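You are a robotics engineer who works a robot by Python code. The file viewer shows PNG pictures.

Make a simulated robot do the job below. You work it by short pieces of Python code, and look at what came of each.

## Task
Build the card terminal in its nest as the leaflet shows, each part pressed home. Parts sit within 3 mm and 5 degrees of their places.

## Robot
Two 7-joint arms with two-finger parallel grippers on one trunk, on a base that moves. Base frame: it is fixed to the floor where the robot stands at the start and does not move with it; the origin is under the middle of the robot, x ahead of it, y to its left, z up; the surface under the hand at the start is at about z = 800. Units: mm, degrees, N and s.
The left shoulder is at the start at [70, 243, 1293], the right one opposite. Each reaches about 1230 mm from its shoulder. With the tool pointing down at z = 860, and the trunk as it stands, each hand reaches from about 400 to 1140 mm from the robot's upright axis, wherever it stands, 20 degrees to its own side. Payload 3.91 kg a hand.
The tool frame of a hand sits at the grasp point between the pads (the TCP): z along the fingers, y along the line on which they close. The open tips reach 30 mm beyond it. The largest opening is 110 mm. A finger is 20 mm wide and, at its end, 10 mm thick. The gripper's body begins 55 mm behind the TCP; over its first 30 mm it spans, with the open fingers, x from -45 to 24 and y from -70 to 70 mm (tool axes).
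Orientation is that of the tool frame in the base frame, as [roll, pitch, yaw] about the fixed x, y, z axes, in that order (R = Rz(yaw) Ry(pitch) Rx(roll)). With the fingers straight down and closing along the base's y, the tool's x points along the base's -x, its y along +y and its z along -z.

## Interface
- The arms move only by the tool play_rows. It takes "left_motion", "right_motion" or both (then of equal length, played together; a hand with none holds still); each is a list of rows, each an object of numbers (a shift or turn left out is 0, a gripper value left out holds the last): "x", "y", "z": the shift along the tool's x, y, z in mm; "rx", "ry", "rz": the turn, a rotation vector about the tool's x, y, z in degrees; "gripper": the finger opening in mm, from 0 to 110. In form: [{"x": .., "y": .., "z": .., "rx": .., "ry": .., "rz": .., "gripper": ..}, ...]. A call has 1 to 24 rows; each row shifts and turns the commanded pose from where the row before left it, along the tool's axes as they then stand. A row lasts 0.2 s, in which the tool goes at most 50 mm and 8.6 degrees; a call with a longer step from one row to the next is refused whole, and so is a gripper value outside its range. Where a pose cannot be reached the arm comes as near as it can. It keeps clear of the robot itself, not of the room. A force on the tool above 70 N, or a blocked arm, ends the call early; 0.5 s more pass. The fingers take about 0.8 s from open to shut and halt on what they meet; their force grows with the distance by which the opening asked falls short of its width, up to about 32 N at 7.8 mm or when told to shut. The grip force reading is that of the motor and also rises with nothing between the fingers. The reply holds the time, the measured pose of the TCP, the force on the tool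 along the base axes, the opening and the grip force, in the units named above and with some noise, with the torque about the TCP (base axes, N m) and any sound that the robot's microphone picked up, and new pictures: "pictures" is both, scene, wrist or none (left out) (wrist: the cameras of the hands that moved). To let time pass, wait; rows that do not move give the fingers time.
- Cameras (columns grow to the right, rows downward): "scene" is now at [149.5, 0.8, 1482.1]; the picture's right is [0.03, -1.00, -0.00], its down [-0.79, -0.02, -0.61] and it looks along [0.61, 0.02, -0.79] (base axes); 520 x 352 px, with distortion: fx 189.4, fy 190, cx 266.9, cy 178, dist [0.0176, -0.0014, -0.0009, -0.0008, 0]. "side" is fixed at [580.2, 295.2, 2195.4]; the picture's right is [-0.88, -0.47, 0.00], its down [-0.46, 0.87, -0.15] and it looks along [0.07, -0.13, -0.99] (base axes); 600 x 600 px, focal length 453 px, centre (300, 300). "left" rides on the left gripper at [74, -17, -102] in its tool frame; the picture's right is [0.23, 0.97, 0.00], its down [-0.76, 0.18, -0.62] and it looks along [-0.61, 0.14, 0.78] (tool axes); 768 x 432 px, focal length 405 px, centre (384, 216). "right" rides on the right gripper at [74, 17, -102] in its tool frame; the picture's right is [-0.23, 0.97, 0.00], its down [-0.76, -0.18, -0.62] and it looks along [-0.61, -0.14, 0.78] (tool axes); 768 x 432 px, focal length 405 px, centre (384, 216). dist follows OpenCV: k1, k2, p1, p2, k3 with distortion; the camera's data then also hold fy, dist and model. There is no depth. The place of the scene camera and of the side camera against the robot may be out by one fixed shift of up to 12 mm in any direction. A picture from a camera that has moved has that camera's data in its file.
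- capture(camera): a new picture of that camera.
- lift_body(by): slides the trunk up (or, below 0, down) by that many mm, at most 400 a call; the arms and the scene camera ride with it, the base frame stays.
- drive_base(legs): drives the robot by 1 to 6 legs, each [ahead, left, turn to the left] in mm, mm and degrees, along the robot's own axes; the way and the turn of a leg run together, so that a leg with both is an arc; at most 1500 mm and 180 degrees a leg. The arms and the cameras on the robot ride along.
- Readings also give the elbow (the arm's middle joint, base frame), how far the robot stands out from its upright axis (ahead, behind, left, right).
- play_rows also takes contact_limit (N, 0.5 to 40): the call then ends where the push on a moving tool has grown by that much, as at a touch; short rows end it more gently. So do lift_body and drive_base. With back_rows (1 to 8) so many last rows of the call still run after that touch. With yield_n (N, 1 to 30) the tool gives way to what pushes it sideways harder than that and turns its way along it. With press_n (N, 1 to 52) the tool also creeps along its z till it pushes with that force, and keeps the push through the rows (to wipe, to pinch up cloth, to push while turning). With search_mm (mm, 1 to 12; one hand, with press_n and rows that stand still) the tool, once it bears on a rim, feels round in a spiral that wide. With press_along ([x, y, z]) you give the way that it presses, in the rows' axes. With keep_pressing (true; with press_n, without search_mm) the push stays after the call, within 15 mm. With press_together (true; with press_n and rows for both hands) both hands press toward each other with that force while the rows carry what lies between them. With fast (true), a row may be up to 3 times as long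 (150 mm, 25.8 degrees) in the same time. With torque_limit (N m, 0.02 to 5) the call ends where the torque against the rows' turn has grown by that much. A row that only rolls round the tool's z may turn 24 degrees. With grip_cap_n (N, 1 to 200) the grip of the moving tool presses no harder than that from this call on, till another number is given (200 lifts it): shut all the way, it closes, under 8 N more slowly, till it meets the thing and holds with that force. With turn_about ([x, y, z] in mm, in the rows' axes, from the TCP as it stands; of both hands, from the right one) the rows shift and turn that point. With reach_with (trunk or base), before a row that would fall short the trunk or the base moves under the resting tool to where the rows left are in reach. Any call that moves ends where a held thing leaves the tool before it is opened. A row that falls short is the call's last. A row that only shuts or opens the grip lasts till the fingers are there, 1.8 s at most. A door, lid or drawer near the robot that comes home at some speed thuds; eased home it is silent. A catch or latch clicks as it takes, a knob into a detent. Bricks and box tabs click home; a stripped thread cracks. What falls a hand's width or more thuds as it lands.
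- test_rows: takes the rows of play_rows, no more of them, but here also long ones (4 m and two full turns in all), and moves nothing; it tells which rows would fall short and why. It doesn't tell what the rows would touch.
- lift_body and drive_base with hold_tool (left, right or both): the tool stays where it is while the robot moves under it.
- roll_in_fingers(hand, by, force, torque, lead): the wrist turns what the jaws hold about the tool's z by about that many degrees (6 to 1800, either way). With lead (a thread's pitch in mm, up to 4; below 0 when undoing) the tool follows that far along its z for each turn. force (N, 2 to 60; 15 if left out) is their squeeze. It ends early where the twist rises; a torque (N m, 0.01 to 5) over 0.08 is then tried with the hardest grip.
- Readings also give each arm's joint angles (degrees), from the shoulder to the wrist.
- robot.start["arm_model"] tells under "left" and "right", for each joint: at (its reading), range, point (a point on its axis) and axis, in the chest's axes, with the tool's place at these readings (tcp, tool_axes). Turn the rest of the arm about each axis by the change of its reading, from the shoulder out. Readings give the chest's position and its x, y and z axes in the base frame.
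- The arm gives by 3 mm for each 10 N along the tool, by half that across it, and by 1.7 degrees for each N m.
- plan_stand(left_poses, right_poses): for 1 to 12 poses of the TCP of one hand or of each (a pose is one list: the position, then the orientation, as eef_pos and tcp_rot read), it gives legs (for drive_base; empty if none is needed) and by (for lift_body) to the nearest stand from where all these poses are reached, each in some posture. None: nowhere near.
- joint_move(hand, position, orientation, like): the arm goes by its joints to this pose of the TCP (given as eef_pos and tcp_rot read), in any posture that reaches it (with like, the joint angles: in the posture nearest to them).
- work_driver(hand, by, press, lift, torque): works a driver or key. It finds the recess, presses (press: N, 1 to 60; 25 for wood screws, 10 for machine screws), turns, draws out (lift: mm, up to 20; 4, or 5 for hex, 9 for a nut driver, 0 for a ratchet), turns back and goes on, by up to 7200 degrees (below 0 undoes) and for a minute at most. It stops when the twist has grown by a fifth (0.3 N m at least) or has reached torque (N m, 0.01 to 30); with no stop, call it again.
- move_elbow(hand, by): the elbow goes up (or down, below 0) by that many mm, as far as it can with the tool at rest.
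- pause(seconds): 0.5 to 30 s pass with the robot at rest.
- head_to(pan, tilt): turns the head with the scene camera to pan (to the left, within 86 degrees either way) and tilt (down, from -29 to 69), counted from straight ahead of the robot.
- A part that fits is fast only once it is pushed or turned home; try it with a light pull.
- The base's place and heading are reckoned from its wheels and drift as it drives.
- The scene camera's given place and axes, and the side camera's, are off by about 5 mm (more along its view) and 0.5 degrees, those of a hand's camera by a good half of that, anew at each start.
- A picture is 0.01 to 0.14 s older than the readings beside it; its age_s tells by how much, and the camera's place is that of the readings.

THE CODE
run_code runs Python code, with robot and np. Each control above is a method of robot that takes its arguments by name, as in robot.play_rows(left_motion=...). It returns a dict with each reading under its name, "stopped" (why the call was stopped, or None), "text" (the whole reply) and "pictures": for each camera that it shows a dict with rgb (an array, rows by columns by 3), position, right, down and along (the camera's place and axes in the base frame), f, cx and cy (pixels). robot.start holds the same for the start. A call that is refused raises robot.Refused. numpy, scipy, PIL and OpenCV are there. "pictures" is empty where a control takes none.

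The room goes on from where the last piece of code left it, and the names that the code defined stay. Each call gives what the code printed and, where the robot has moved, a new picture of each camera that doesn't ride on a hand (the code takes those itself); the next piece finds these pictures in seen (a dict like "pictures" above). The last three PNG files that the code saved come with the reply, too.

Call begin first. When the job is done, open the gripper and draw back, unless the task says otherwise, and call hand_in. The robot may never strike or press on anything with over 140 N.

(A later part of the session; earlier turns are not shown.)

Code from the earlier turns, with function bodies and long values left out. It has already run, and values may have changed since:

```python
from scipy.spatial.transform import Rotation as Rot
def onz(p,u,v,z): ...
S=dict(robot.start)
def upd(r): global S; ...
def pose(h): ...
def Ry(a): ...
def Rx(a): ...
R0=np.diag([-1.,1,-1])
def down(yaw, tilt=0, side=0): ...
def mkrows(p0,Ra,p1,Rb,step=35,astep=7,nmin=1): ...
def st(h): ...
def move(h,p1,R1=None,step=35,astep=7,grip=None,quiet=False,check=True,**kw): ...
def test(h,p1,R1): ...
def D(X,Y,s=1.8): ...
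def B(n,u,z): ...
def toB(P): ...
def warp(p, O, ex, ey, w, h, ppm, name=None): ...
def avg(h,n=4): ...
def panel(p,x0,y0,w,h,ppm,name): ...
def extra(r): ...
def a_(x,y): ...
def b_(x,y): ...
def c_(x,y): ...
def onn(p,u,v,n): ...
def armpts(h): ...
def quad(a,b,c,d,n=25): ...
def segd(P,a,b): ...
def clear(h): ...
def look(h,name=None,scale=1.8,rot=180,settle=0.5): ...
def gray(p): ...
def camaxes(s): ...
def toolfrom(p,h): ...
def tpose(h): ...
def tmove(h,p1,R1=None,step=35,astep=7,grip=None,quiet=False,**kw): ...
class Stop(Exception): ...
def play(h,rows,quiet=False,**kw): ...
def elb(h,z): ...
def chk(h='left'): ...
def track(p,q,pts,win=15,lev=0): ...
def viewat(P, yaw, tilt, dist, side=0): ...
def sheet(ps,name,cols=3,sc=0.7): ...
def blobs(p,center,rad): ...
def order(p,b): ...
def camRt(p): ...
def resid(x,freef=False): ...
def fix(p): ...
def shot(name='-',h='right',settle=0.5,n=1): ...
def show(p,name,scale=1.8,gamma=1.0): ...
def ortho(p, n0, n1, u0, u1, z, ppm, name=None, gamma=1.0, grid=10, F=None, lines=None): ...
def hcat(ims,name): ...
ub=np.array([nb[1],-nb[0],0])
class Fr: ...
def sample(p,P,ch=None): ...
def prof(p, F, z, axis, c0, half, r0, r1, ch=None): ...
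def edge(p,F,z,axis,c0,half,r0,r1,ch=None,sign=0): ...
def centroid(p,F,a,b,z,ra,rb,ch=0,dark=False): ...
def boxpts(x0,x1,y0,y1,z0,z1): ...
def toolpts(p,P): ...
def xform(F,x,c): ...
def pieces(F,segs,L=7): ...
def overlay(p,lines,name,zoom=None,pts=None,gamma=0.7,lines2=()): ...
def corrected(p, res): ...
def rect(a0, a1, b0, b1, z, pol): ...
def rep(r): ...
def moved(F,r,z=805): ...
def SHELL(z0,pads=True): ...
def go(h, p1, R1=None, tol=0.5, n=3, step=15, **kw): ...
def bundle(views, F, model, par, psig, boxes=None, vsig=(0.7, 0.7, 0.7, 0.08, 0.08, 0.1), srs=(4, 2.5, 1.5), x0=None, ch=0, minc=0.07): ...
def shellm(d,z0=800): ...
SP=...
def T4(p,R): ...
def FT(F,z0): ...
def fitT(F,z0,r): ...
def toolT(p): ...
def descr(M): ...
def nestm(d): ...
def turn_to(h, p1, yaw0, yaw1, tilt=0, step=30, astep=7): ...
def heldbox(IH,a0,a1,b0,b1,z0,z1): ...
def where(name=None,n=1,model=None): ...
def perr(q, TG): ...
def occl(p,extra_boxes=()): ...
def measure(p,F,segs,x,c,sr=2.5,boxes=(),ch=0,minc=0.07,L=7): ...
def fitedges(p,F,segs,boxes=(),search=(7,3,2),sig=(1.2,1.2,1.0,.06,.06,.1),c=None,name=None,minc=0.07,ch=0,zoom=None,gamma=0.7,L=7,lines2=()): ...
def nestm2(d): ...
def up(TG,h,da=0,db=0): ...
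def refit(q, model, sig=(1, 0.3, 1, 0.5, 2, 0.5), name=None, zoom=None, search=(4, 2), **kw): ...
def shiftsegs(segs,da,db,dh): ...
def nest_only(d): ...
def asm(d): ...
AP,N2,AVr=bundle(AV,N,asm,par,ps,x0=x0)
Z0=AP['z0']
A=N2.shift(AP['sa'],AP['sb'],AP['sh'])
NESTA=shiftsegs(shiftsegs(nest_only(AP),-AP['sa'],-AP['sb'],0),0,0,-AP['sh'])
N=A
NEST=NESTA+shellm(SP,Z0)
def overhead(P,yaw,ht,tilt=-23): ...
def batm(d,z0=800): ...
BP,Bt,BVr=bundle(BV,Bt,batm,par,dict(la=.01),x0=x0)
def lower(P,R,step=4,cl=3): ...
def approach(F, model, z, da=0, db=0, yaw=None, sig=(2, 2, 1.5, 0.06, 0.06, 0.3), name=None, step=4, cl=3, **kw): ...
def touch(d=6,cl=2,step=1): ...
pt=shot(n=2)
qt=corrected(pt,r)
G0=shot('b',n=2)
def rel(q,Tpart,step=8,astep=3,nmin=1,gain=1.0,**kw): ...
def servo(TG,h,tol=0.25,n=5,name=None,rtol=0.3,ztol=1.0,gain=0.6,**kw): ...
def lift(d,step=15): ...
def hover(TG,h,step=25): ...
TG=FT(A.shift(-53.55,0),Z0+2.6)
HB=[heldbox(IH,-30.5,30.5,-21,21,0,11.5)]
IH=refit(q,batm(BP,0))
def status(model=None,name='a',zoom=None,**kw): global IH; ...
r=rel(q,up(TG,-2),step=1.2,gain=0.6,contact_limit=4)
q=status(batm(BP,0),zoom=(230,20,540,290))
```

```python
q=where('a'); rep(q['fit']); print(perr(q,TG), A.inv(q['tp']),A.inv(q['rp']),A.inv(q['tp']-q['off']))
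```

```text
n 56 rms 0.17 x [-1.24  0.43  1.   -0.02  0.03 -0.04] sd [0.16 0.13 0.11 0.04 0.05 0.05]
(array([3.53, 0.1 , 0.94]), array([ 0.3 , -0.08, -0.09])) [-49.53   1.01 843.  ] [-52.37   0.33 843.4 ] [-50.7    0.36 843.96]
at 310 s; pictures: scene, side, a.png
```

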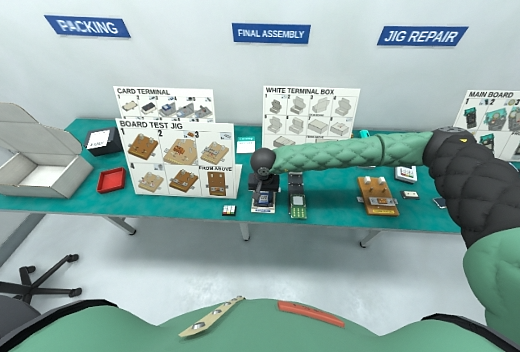

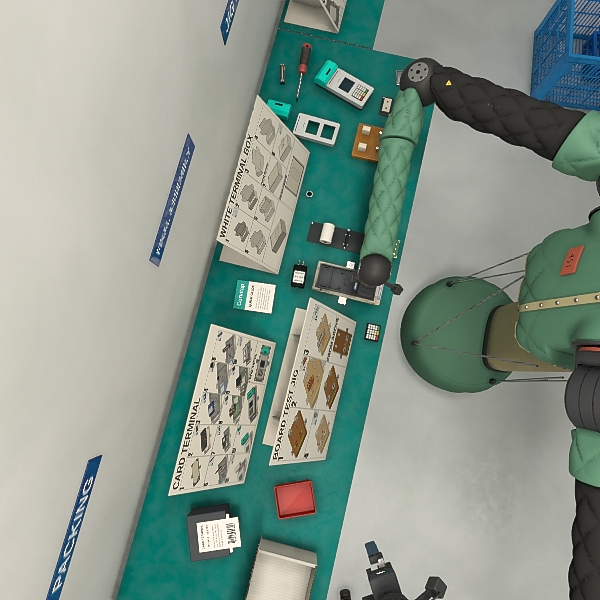

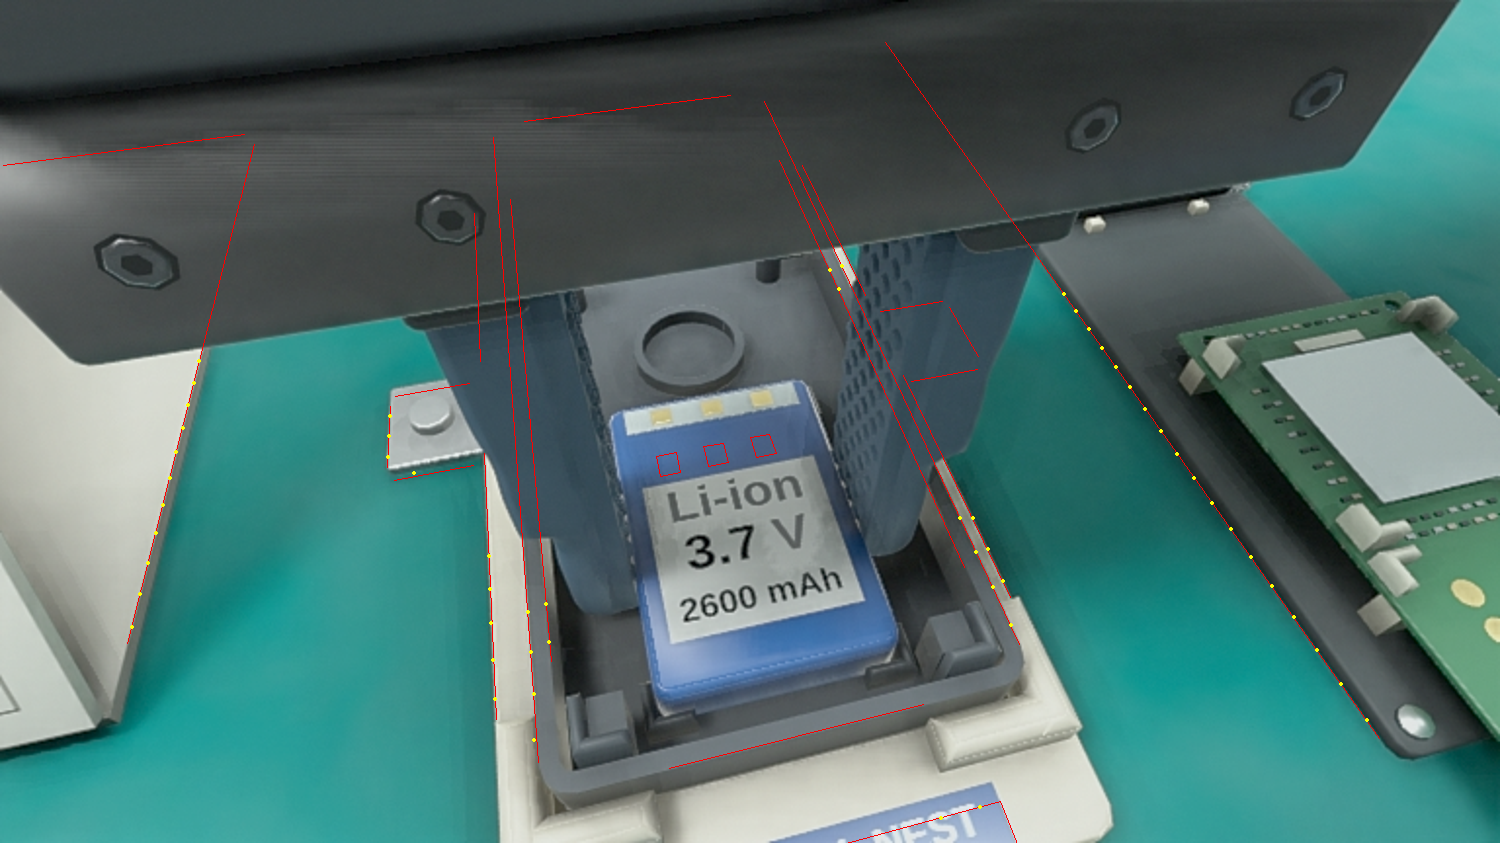

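```python
def shifted(p,d):
    q=dict(p); q['position']=p['position']+d; q['tp']=p['tp']+d; return q
def bestfit(p,F,model,offs=((0,0),(2,0),(-2,0),(0,2),(0,-2)),name=None,**kw):
    best=None; d0=(p['rp']-p['tp'])/2
    for da,db in offs:
        p2=shifted(p,d0+F.ea*da+F.eb*db)
        try: r=fitedges(p2,F,model,**kw)
        except Stop: continue
        sc=np.exp(-(r['r']/0.5)**2).sum()
        if best is None or sc>best[0]: best=(sc,p2,r)
    if best is None: raise Stop('no fit')
    sc,p2,r=best; q=corrected(p2,r); q['fit']=r; q['off']=q['tp']-p['tp']; q['score']=sc
    if name: overlay(q,[np.array([F(*s[0]),F(*s[1])]) for s in model],name,None,r['U'])
    return q
def where(name=None,n=1,model=None):
    return bestfit(shot(n=n),N,model or NEST,name=name,boxes=HB,search=(6,2.5),sig=(2,2,1.5,.06,.06,.1))
def approach(F,model,z,da=0,db=0,yaw=None,sig=(2,2,1.5,.06,.06,.3),name=None,step=4,cl=3,**kw):
    q=bestfit(shot(),F,model,sig=sig,name=name,**kw); r=q['fit']
    print('  at',F.inv(q['tp']),'n',r['n'],'rms %.2f'%r['rms'],'off',q['off'])
    if z is None: return q
    rows=mkrows(q['tp'],q['tR'],F(da,db,z),down(F.hd if yaw is None else yaw),step,3)
    r=play('right',rows,quiet=True,contact_limit=cl); return q
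q=status(batm(BP,0),name=None)
r=play('right',[dict(x=0)]*8,press_n=15)
q=status(batm(BP,0))
```

```text
refit n 25 rms 0.05 x [ 0.01  0.   -0.   -0.03 -0.01 -0.01] sd [0.26 0.1  0.35 0.37 0.37 0.19]
STATUS part [0.56 0.12 0.96] [ 0.3  -0.07 -0.11] F [ 0.7  -4.46  1.5 ] M [0.09, -0.01, 0.01] w 39.1
right t 312.2 pos [533.2, -32.0, 842.9] rot [179.6, -0.1, -166.4] F [-2.6, 2.3, 14.7] M [0.05, 0.02, 0.03] w 39.1 gf 18.5 stop None
  refit n 25 rms 0.05 x [-0.01 -0.01  0.18 -0.19 -0.03  0.02] sd [0.26 0.1  0.35 0.38 0.37 0.19]
STATUS part [0.64 0.08 0.65] [ 0.16 -0.1  -0.08] F [-1.26 -2.79 13.9 ] M [0.05, 0.04, 0.01] w 39.1
at 313 s; pictures: scene, side, a.png
```

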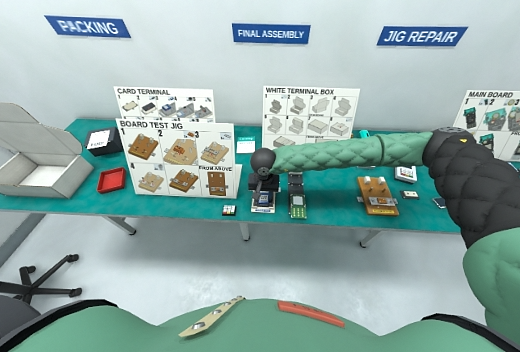

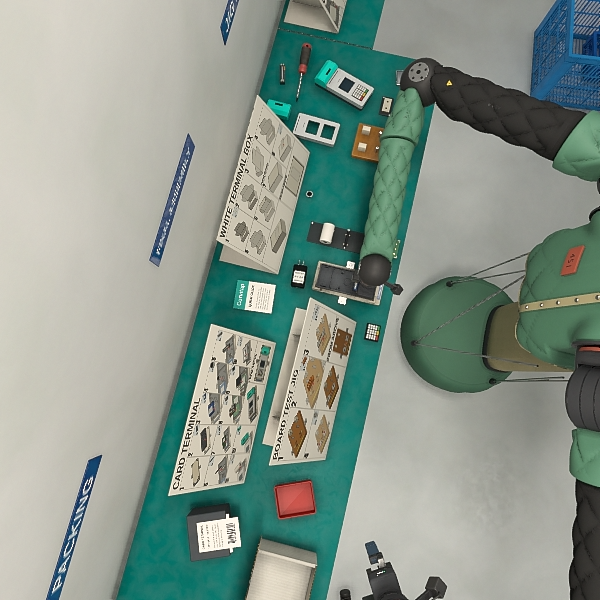

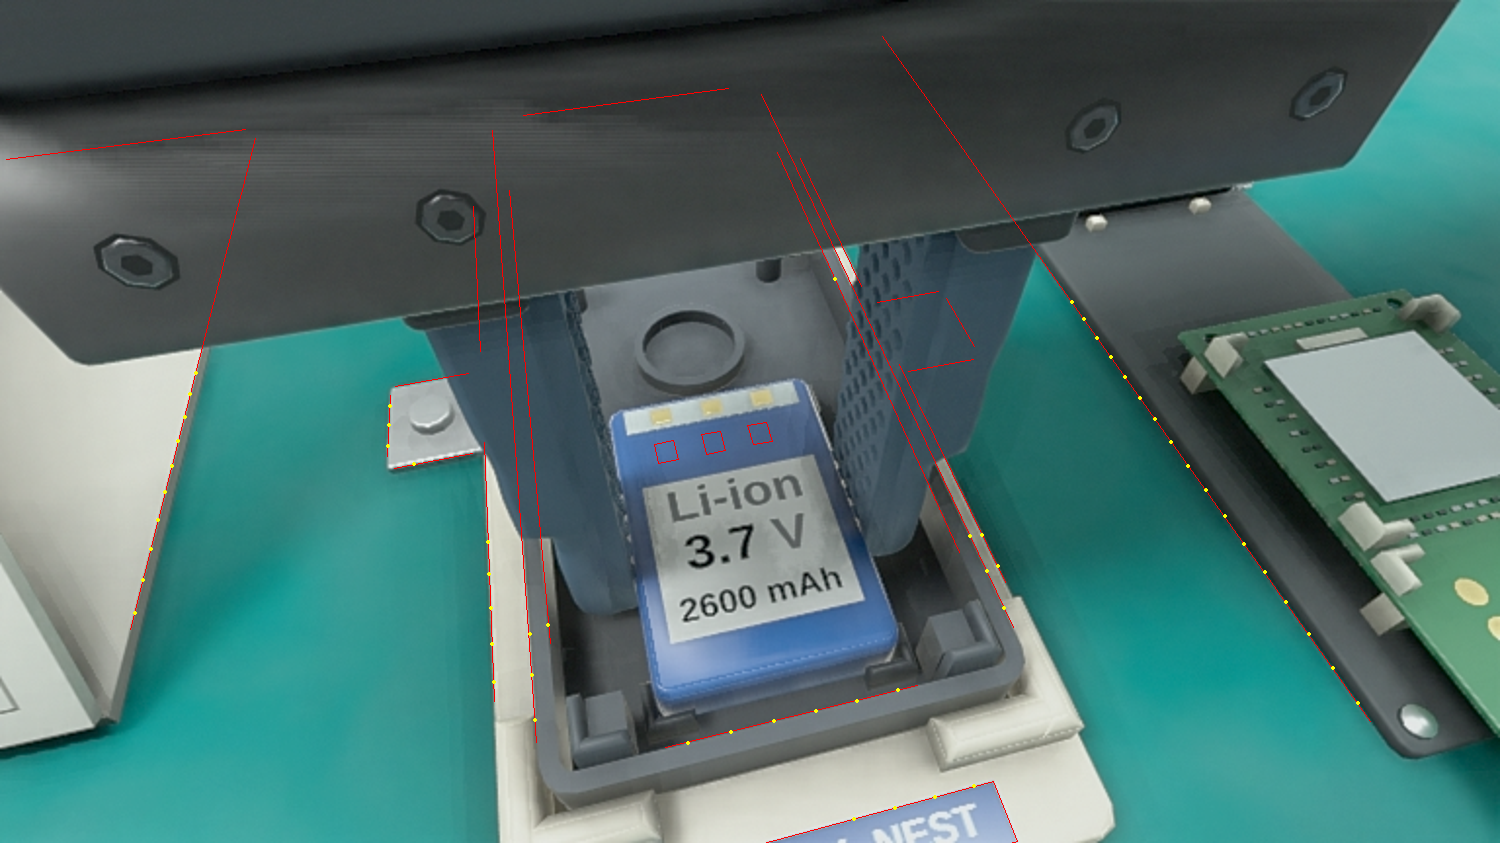

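```python
def force():
    upd(robot.pause(seconds=0.5)); return np.array(S['right_ft_force'])
def relax(tol=1.5,lat=True):
    for i in range(5):
        F=force(); R=pose('right')[1]; f=R.T@F
        if abs(f[2])<tol and (not lat or np.abs(f[:2]).max()<2.5): break
        d=f*[.12,.12,.3]*(1 if lat else np.array([0,0,1]))
        play('right',[dict(x=d[0],y=d[1],z=d[2])],quiet=True)
    print('relax',F,i)
def release(w,h=40):
    relax(); play('right',[dict(gripper=w)]); lift(12,4); lift(h-12,15)
release(45)
HB=[]; q=where(n=2); 
r=fitedges(q,A.shift(-53.55,0),batm(BP,Z0+2.6),c=A(-53.55,0,Z0+2.6),sig=(1,1,1,1,1,1)); rep(r)
NEST=NESTA+shellm(SP,Z0)[:6]
play('right',[dict(gripper=100)],quiet=True)
p,R=overhead(A(-1.4,0,Z0+5),14,170); move('right',p,R,quiet=True); q=where(n=3); RV=[q]; print(A.inv(q['position']))
ortho(q,-20,60,-42,42,Z0+6,14,'a',F=A,grid=5,gamma=.7)
move('right',B(640,330,950),down(14,0),quiet=True,grip=60)
Sp=Fr(B(726,433,0),14)
p,R=overhead(Sp(0,0,805),14,230,-15); print(toB(p)); move('right',p,R,quiet=True); SpV=[shot('b',n=2)]; clear('right')
```

```text
relax [ 0.5 -0.3  1.2] 2
right t 315.9 pos [533.3, -31.9, 842.8] rot [-179.7, 0.0, -166.4] F [-0.2, 1.1, 0.3] M [0.01, 0.02, 0.03] w 45.2 gf 0.1 stop None
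n 25 rms 0.04 x [ 0.6   0.13  0.5  -0.11 -0.12 -0.12] sd [0.3  0.13 0.49 0.65 0.51 0.24]
[ -0.28  -1.72 984.39]
[770.57 451.3  917.32]
tcp [768.94 449.03 917.2 ] wrist [ 819.7   450.34 1100.29] elbow [ 436.13  772.29 1193.7 ] forearm axis dist {'lid': 1085, 'ear': 1012, 'ctl': 491, 'btj': 418, 'wtb': 91}
at 324 s; pictures: scene, side, a.png, b.png
```

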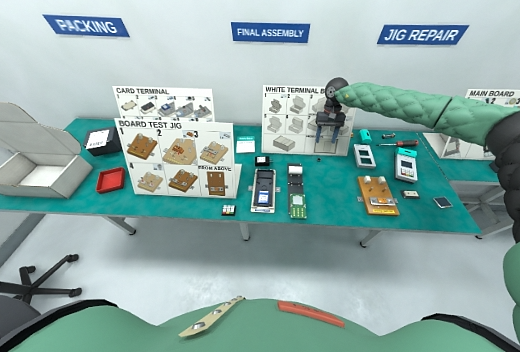

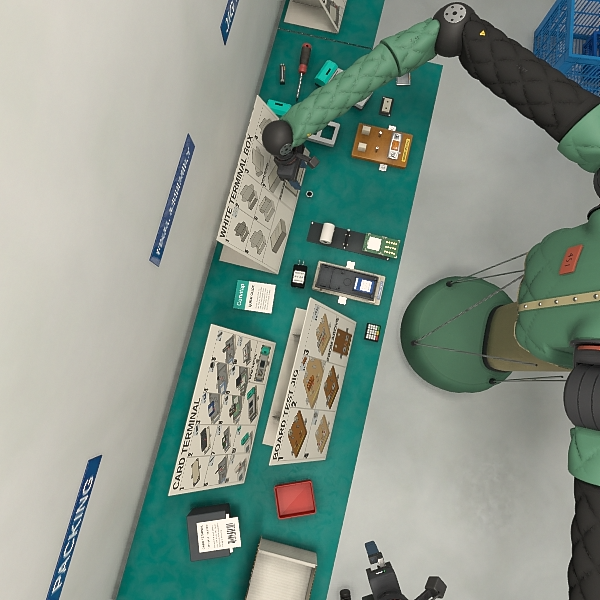

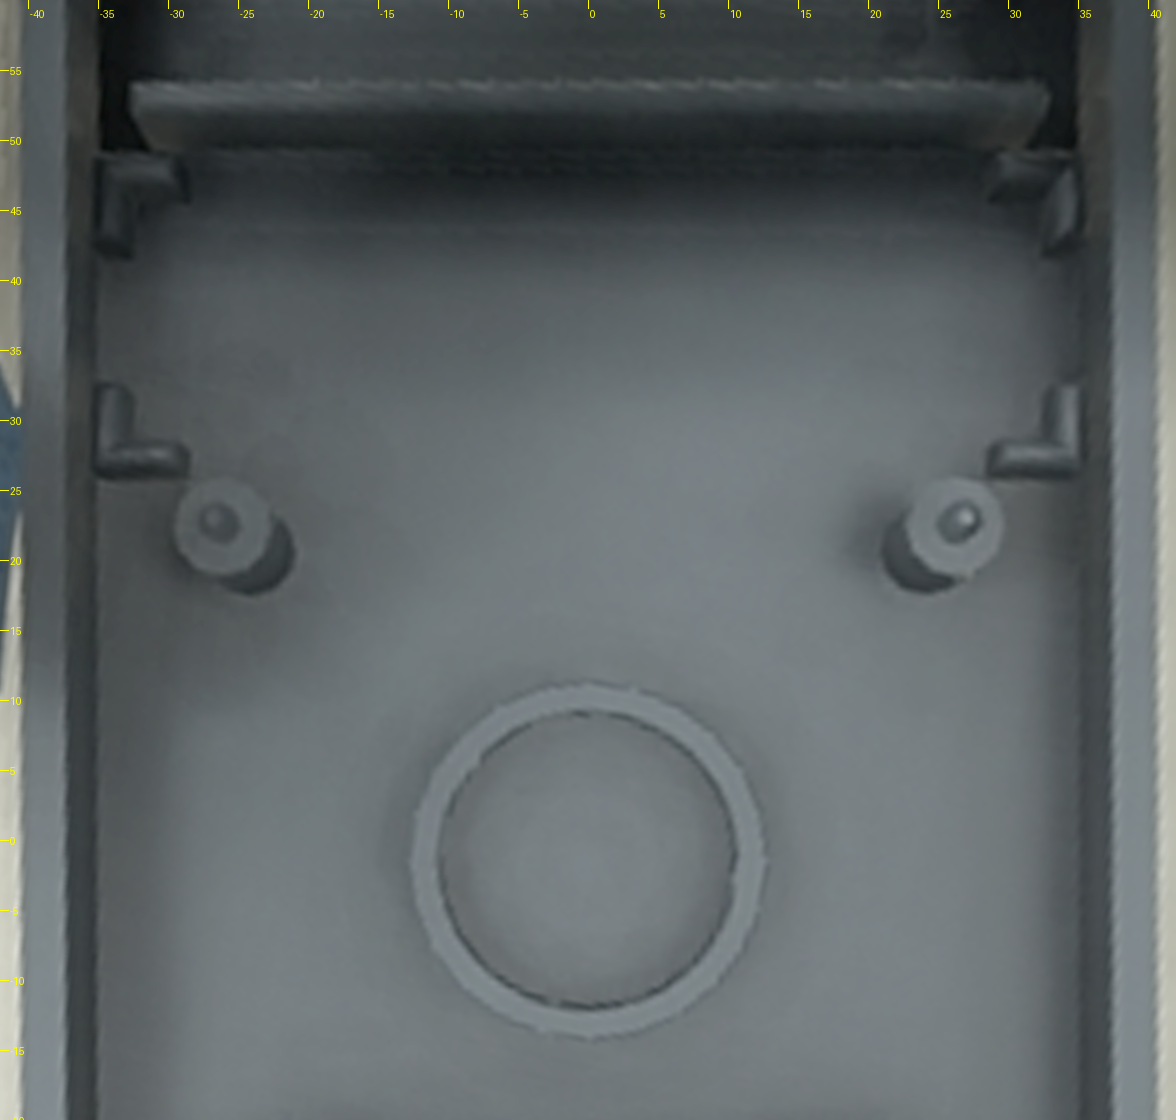

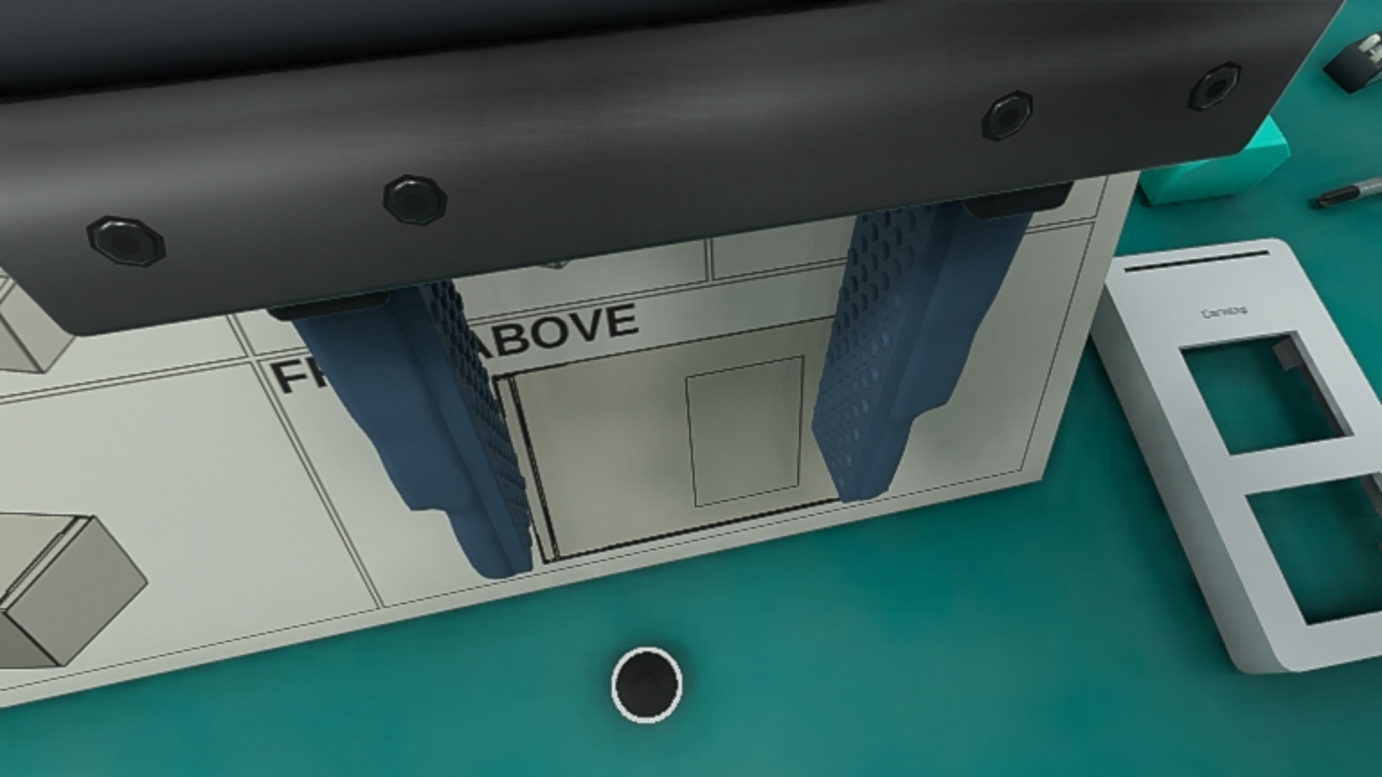

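```python
print('wtb bottom',toB(onz(SpV[0],*D(0,707),802)),toB(onz(SpV[0],*D(1043,479),802)))
def gridbox(x0,x1,y0,y1,z0,z1,n=4): return np.array([[x,y,z] for x in np.linspace(x0,x1,n) for y in np.linspace(y0,y1,n+3) for z in np.linspace(z0,z1,n)])
HAND=np.r_[gridbox(-47,26,-72,72,-90,-55),gridbox(-50,50,-55,55,-245,-90),gridbox(58,92,0,34,-125,-88)]
LEAF={'btj':(B(505,-60,802),0.575,-354,70),'wtb':(B(771,400,802),0.575,160,586)}
def handclear(p,R,w=110):
    P=p+np.r_[HAND,gridbox(-10,10,-w/2-14,w/2+14,-55,30)]@R.T; out={}
    ea,eb=A.ea,A.eb
    for k,(o,sl,u0,u1) in LEAF.items():
        s=np.array([*(ea*sl)[:2],1.]); s/=np.linalg.norm(s); d=P-o
        t=np.clip(d@s,0,303); uu=np.clip(d@eb,u0-o@ub,u1-o@ub)
        out[k]=int(np.linalg.norm(d-t[:,None]*s-uu[:,None]*eb,axis=1).min())
    return out
print(handclear(SpV[0]['tp'],SpV[0]['tR'],60))
c=onz(SpV[0],*D(647,685),809); Sp=Fr(c,14); print(Sp)
print(handclear(Sp(0,0,833),down(14),40),handclear(Sp(0,0,850),down(14,25),40))
move('right',Sp(0,0,870),down(14),quiet=True,grip=50); SpV.append(shot(n=3))
move('right',Sp(-15,0,850),down(14,25),quiet=True,step=15); SpV.append(shot('b',n=3))
hcat([ortho(p,-20,20,-17,17,809,14,F=Sp,grid=5) for p in SpV],'a')
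```

```text
wtb bottom [769.37 259.1  802.  ] [760.44 581.47 802.  ]
{'btj': 330, 'wtb': 25}
Fr(B=[730.06 434.7 ], hd=14.00)
{'btj': 305, 'wtb': 29} {'btj': 301, 'wtb': 28}
at 328 s; pictures: scene, side, b.png, a.png
```

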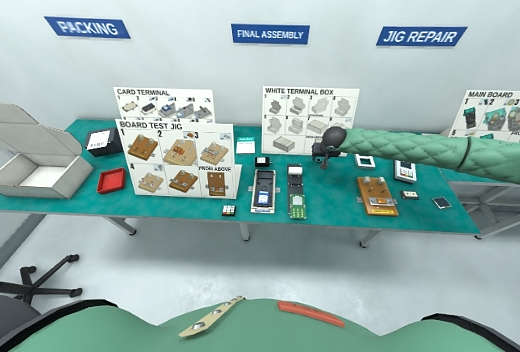

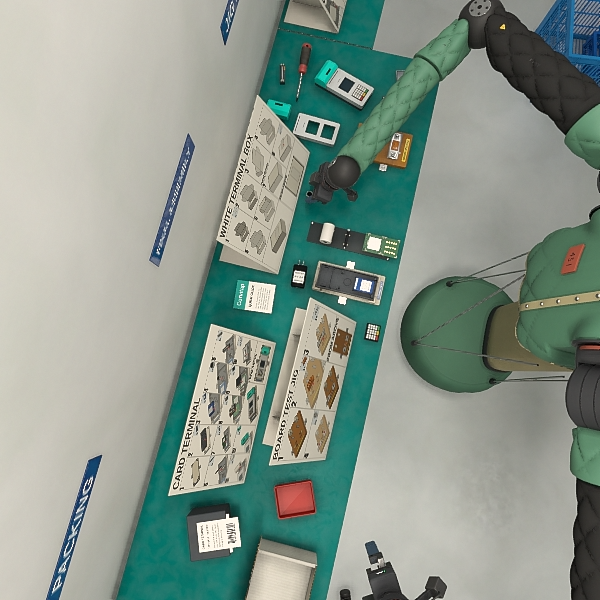

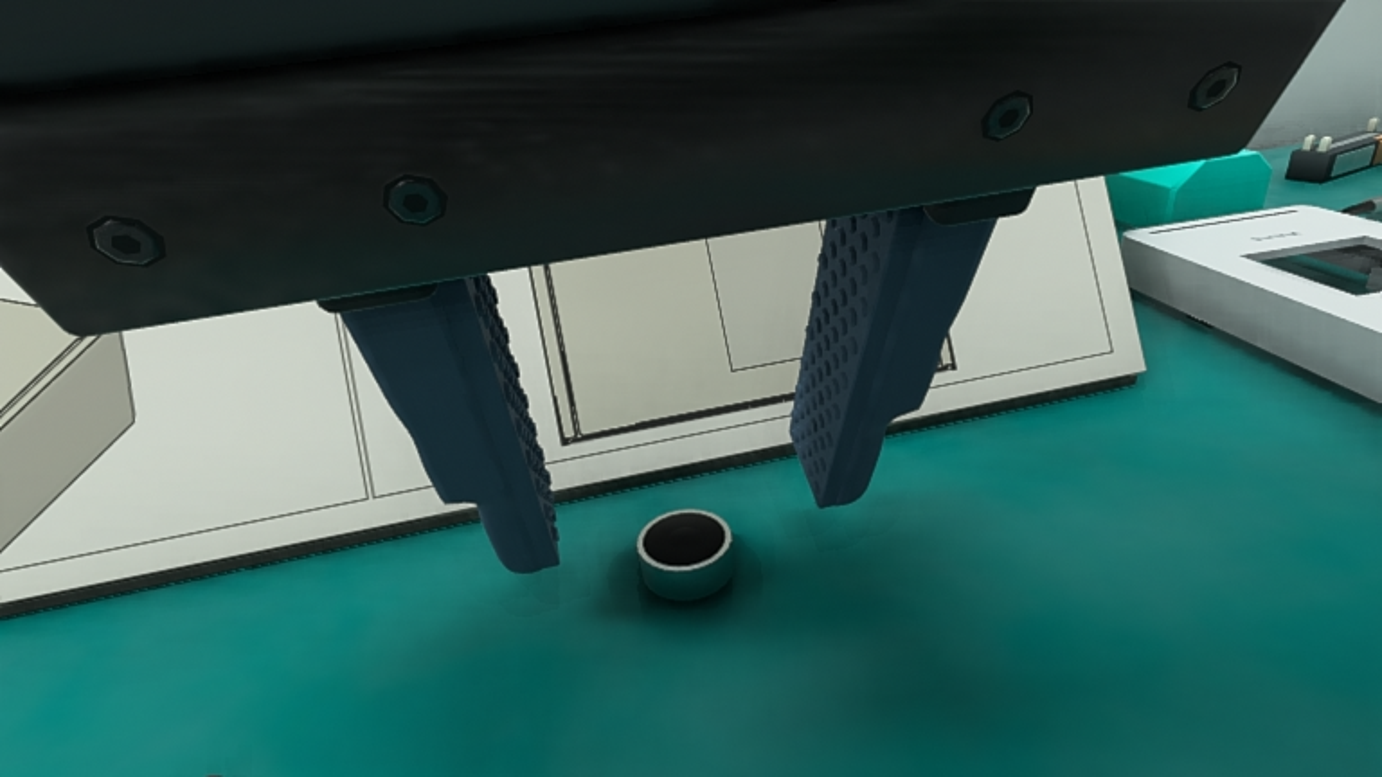

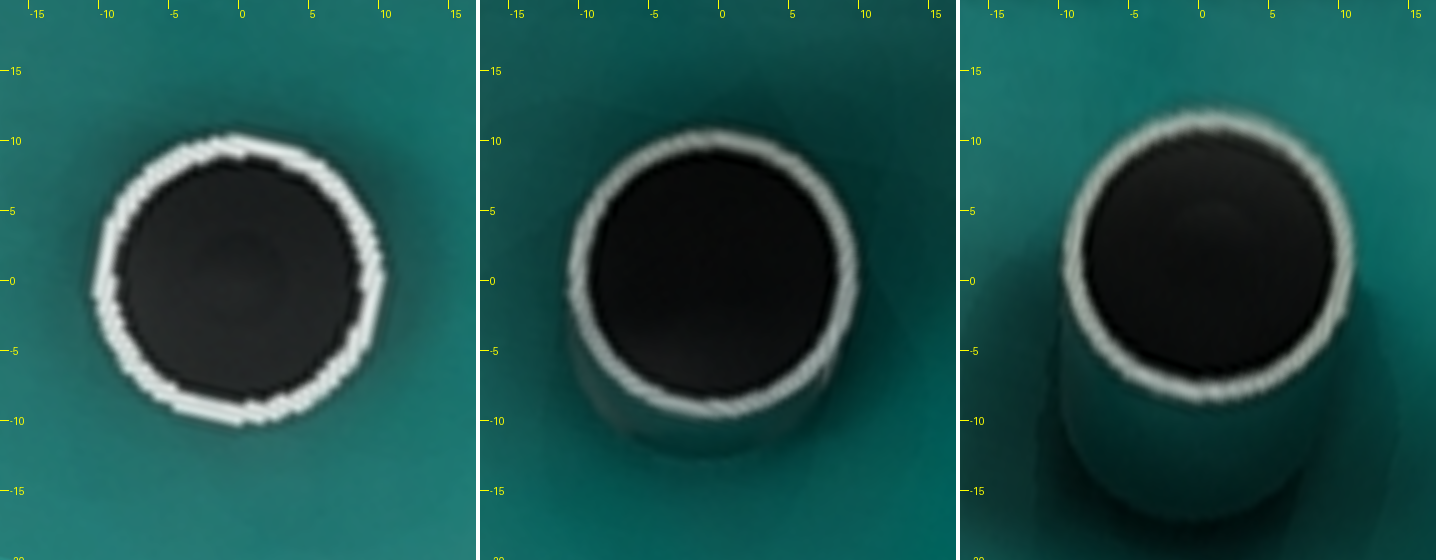

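```python
def circle(a,b,r,z,pol,n=16,t0=0,t1=360,ch=0):
    # pol=+1: bright inside
    t=np.radians(np.linspace(t0,t1,n+1)); k=2/(1+np.cos((t[1]-t[0])/2)); k=1/(1-(2/3)*(1-np.cos((t[1]-t[0])/2))) 
    P=[(a+r/ (np.cos((t[1]-t[0])/2)**0.67)*np.cos(x),b-r/(np.cos((t[1]-t[0])/2)**0.67)*np.sin(x),z) for x in t]
    return [(P[i],P[i+1],pol,ch) for i in range(n)]
def spkm(d,z0=800): return circle(0,0,d['ri'],z0+d['h'],-1)+circle(0,0,d['ro'],z0+d['h'],1,n=8,t0=-90,t1=90)
par=dict(h=9,ri=8.8,ro=10.2)
move('right',Sp(0,0,850),down(14),quiet=True,step=15,grip=38); SpV.append(shot(n=2))
x0=[fitedges(p,Sp,spkm(par),sig=(2,2,1,.06,.06,.06),search=(4,2))['x'] for p in SpV]
SpP,Sp,SpVr=bundle(SpV,Sp,spkm,par,dict(_h=.001),x0=x0,srs=(2,1.5)); print(Sp)
t,v=prof(AVr[1],A,Z0+2.6,'a',-10,8,-2,2,0); print(np.c_[t,v][::5].round(1).T.tolist())
t,v=prof(SpVr[2],Sp,800,'a',-6,8,-2,2,1); print(np.c_[t,v][::5].round(1).T.tolist(), Sp.inv(SpVr[2]['position']))
```

```text
{'h': '10.18±0.95', 'ri': '8.87±0.06', 'ro': '10.17±0.09', '_a': '-0.16±0.57', '_b': '0.07±0.38', '_h': '-0.00±0.00'}
 view 0 24 rms 0.26 [ 0.14  0.06 -0.27  0.   -0.01  0.  ]
 view 1 24 rms 0.11 [-0.19  0.46  0.18  0.02  0.    0.01]
 view 2 24 rms 0.09 [ 0.13 -0.39  0.27 -0.01 -0.01 -0.02]
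 view 3 24 rms 0.06 [-0.1  -0.14 -0.04 -0.01  0.   -0.  ]
Fr(B=[729.9  434.76], hd=14.00)
[[-18.0, -17.5, -17.0, -16.5, -16.0, -15.5, -15.0, -14.5, -14.0, -13.5, -13.0, -12.5, -12.0, -11.5, -11.0, -10.5, -10.0, -9.5, -9.0, -8.5, -8.0, -7.5, -7.0, -6.5, -6.0, -5.5, -5.0, -4.5, -4.0, -3.5, -3.0, -2.5, -2.0], [70.0, 68.2, 66.7, 67.0, 66.1, 66.0, 71.8, 54.1, 17.8, 6.8, 10.2, 8.5, 12.5, 44.1, 82.8, 87.0, 83.0, 81.6, 79.1, 75.1, 75.9, 77.4, 77.6, 77.8, 77.4, 77.5, 77.7, 77.8, 77.6, 78.0, 78.1, 78.7, 79.9]]
[[-14.0, -13.5, -13.0, -12.5, -12.0, -11.5, -11.0, -10.5, -10.0, -9.5, -9.0, -8.5, -8.0, -7.5, -7.0, -6.5, -6.0, -5.5, -5.0, -4.5, -4.0, -3.5, -3.0, -2.5, -2.0, -1.5, -1.0, -0.5, -0.0, 0.5, 1.0, 1.5, 2.0], [47.7, 45.1, 42.6, 39.9, 37.1, 33.7, 29.5, 25.7, 21.7, 18.2, 15.5, 14.7, 21.1, 28.8, 29.5, 29.9, 31.6, 32.7, 34.1, 35.5, 37.3, 39.4, 41.8, 43.0, 44.8, 46.9, 48.7, 50.6, 51.4, 47.8, 56.8, 105.9, 155.5]] [-124.09  -16.11  911.31]
at 330 s; pictures: scene, side
```

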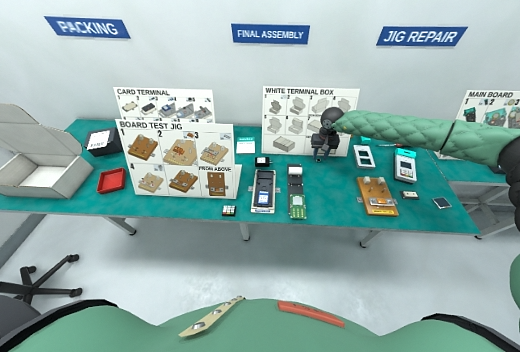

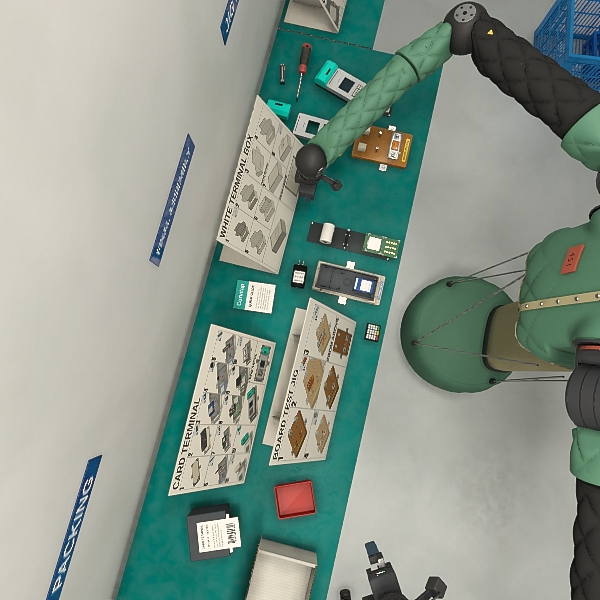

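```python
kw=dict(offs=((0,0),(1.5,0),(-1.5,0),(0,1.5),(0,-1.5)),search=(3,1.5),sig=(2,2,1.5,.06,.06,.06))
approach(Sp,spkm(SpP),840,db=.7,**kw); approach(Sp,spkm(SpP),833,db=.7,step=2.5,**kw)
touch(7,3)
pt=shot(n=3); print(pt['tp'][2],pt['rp'][2]); qt=bestfit(pt,Sp,spkm(SpP),**kw); print('touch pose',Sp.inv(qt['tp']))
TIP=30.6
def rescale(qt,z):
    # similarity about the touch camera: scale so that the mat lies TIP below the tool
    cz=qt['position'][2]; want=800+TIP+(cz-qt['tp'][2]); return want-cz
dz=rescale(qt,0); print('dz',dz)
t,v=prof(qt,Sp,800-dz,'a',-8,5,-2,2,1); print(np.c_[t,v][::4].round(1).T.tolist())
```

```text
at [  0.41   0.6  849.98] n 24 rms 0.06 off [ 0.18  0.17 -0.21]
  at [  1.28   0.17 840.67] n 24 rms 0.06 off [ 0.58 -1.34 -0.5 ]
  >> stopped in row 7 (right hand): the force on the tool changed by as much as was asked; the commanded pose now lies on the row's line, as far along as the tool got
touch True F [0.3, 0.4, 1.0]
831.5798127207017 831.2
touch pose [  0.51   0.99 830.09]
dz 0.5060981865150325
[[-13.0, -12.6, -12.2, -11.8, -11.4, -11.0, -10.6, -10.2, -9.8, -9.4, -9.0, -8.6, -8.2, -7.8, -7.4, -7.0, -6.6, -6.2, -5.8, -5.4, -5.0, -4.6, -4.2, -3.8, -3.4, -3.0], [71.3, 70.3, 69.3, 67.9, 65.9, 64.1, 62.2, 58.7, 55.3, 54.1, 52.9, 49.1, 47.0, 48.0, 49.8, 51.9, 54.5, 59.1, 63.6, 66.4, 66.9, 74.6, 97.9, 113.2, 103.3, 51.9]]
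at 335 s; pictures: scene, side
```

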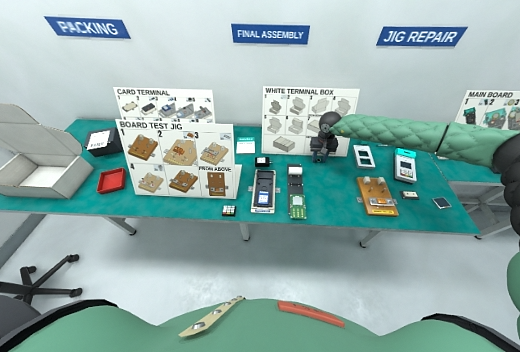

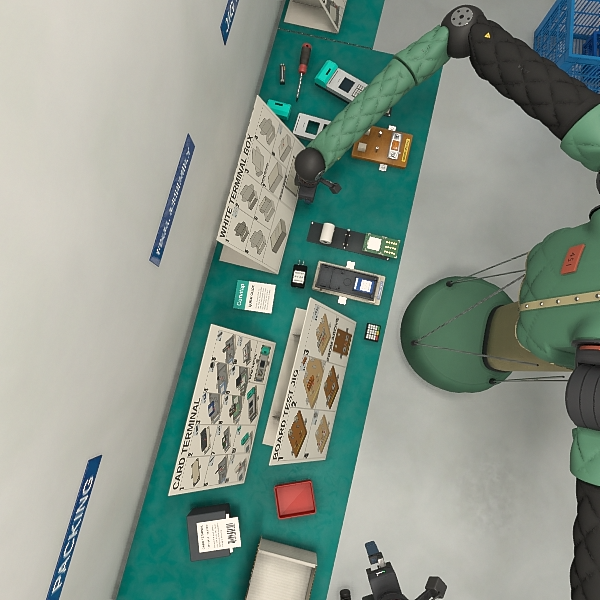

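```python
SpP['ri']*=10.2/SpP['ro']; SpP['ro']=10.2; SpP['h']=10.2
approach(Sp,spkm(SpP),834.4,db=.7,step=2.5,**kw)
q=approach(Sp,spkm(SpP),None,**kw)
def grab(F,model,z0=800,cap=18,name='b',**kw):
    global IH,G0
    play('right',[dict(gripper=0)],grip_cap_n=cap)
    G0=bestfit(shot(n=2),F,model,**kw); rep(G0['fit'])
    IH=np.linalg.inv(toolT(G0))@FT(F,z0); print('in hand',descr(IH@T4([0,0,0],R0)))
    if name: overlay(G0,[np.array([F(*s[0]),F(*s[1])]) for s in model],name,(200,20,570,290),G0['fit']['U'])
grab(Sp,spkm(SpP),cap=14,**kw)
lift(6,3); 
for i in range(2):
    q=shot(settle=1); IH=refit(q,spkm(SpP,0),sig=(1,.3,1,.5,2,.01),search=(3,1.5))
```

```text
at [  0.29   0.94 830.5 ] n 24 rms 0.12 off [ 0.87 -1.36 -1.09]
  at [ -0.17   2.4  834.38] n 24 rms 0.06 off [-0.34 -0.45 -0.8 ]
right t 338.8 pos [820.1, -223.7, 834.0] rot [-179.8, 0.0, -166.3] F [-0.4, -0.3, 0.8] M [-0.01, 0.0, 0.0] w 18.8 gf 11.2 stop None
n 16 rms 0.15 x [-0.48  0.36  0.82 -0.   -0.    0.  ] sd [0.43 0.18 0.66 0.06 0.06 0.06]
in hand xyz [ 0.02  0.88 34.07] rotvec [ 0.16  0.33 -0.21]
  refit n 16 rms 0.19 x [ 0.    0.    0.04 -0.12 -0.18 -0.  ] sd [0.51 0.13 0.68 0.46 0.89 0.01]
  refit n 16 rms 0.17 x [-0.02 -0.01  0.03 -0.1   0.    0.  ] sd [0.51 0.13 0.68 0.46 0.89 0.01]
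at 342 s; pictures: scene, side, b.png
```

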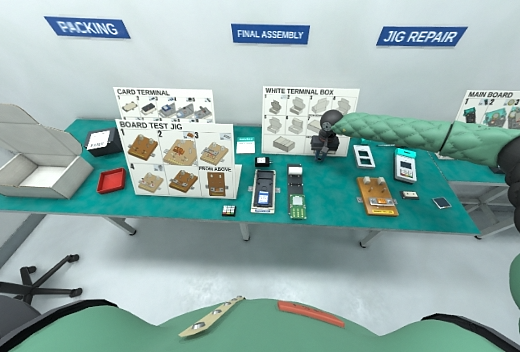

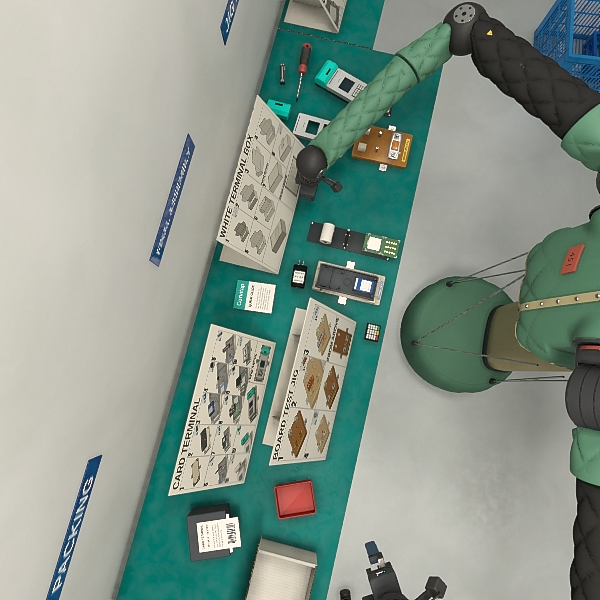

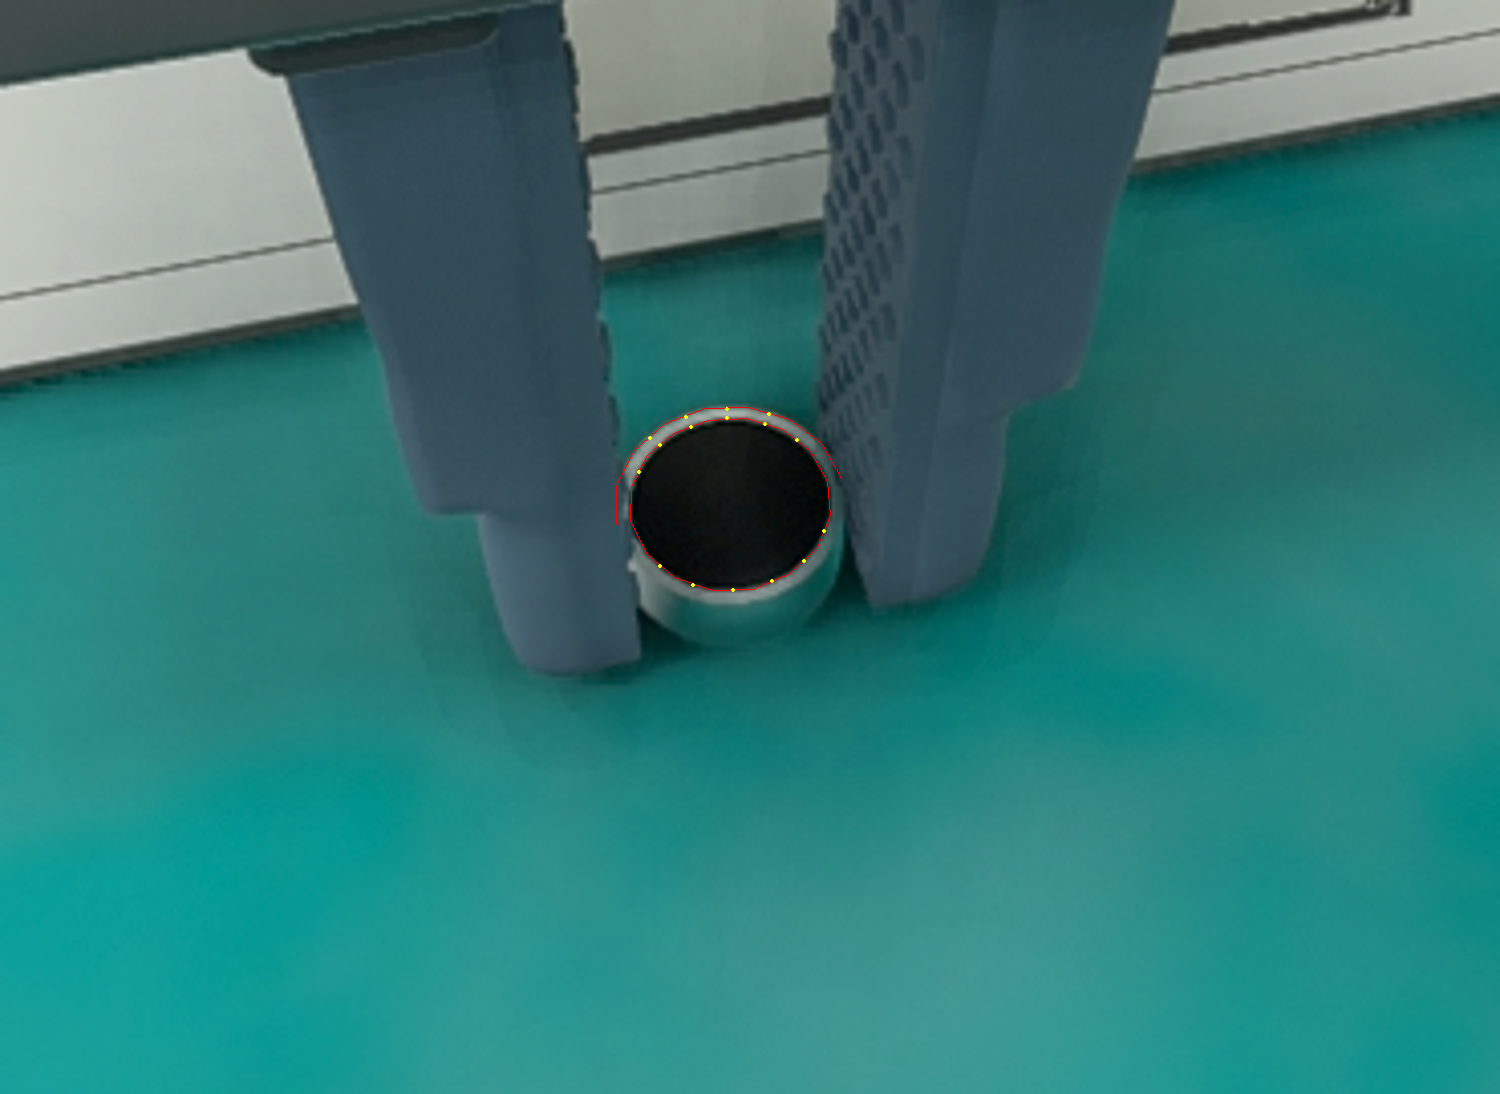

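```python
rb=fitedges(RV[0],A.shift(-53.55,0),batm(BP,Z0+2.6),c=A(-53.55,0,Z0+2.6),sig=(1,1,.3,.1,.1,1)); rep(rb)
BATS=shiftsegs(batm(BP,Z0+2.6+.5),-53.55+.6,0.03,-.1)
NEST=NESTA+shellm(SP,Z0)[:6]+BATS
IH=T4(IH[:3,3],R0.T)
HB=[heldbox(IH,-10.5,10.5,-10.5,10.5,0,10.5)]
lift(25); move('right',B(700,420,900),down(14),quiet=True,step=20)
TG=FT(A.shift(-1.35,0),Z0+2.6)
hover(TG,70,step=25); hover(TG,22,step=12)
rk=dict(sig=(1,.3,.3,.5,2,.01),search=(3,1.5))
q=where(); IH=refit(q,spkm(SpP,0),**rk); print(descr(IH@T4([0,0,0],R0)))
q=servo(TG,12,tol=.5,n=2,contact_limit=4)
q=servo(TG,6,tol=.3,n=4,contact_limit=4,name='a')
```

```text
n 5 rms 0.01 x [ 0.02 -0.09  0.   -0.   -0.   -0.2 ] sd [0.11 0.29 0.3  0.1  0.1  0.51]
  refit n 16 rms 0.22 x [-0.01  0.03 -0.01 -0.15  0.28  0.  ] sd [0.24 0.12 0.29 0.46 0.75 0.01]
xyz [ 0.04  0.9  34.01] rotvec [ 0.15  0.28 -0.  ]
  servo [ 1.1   1.27 23.49] [-0.12  0.18  0.16] n 128 rms 0.18 sd [0.13 0.1  0.09] F [-0.3, 0.3, -0.6]
  servo [-4.14 -0.48 12.17] [-0.17  0.14  0.19] n 112 rms 0.14 sd [0.13 0.09 0.09] F [0.7, 0.7, 0.6]
  servo [ 3.76  1.17 12.04] [ 0.06  0.35 -0.15] n 123 rms 0.17 sd [0.11 0.09 0.08] F [-0.3, 0.5, -0.1]
  servo [ 3.75  1.18 12.04] [ 0.06  0.35 -0.15] n 123 rms 0.16 sd [0.11 0.09 0.08] F [0.1, -0.5, 0.3]
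  servo [ 0.02 -0.28  6.1 ] [ 0.01 -0.14 -0.13] n 124 rms 0.19 sd [0.11 0.09 0.09] F [0.2, 0.4, 0.4]
at 353 s; pictures: scene, side, a.png
```

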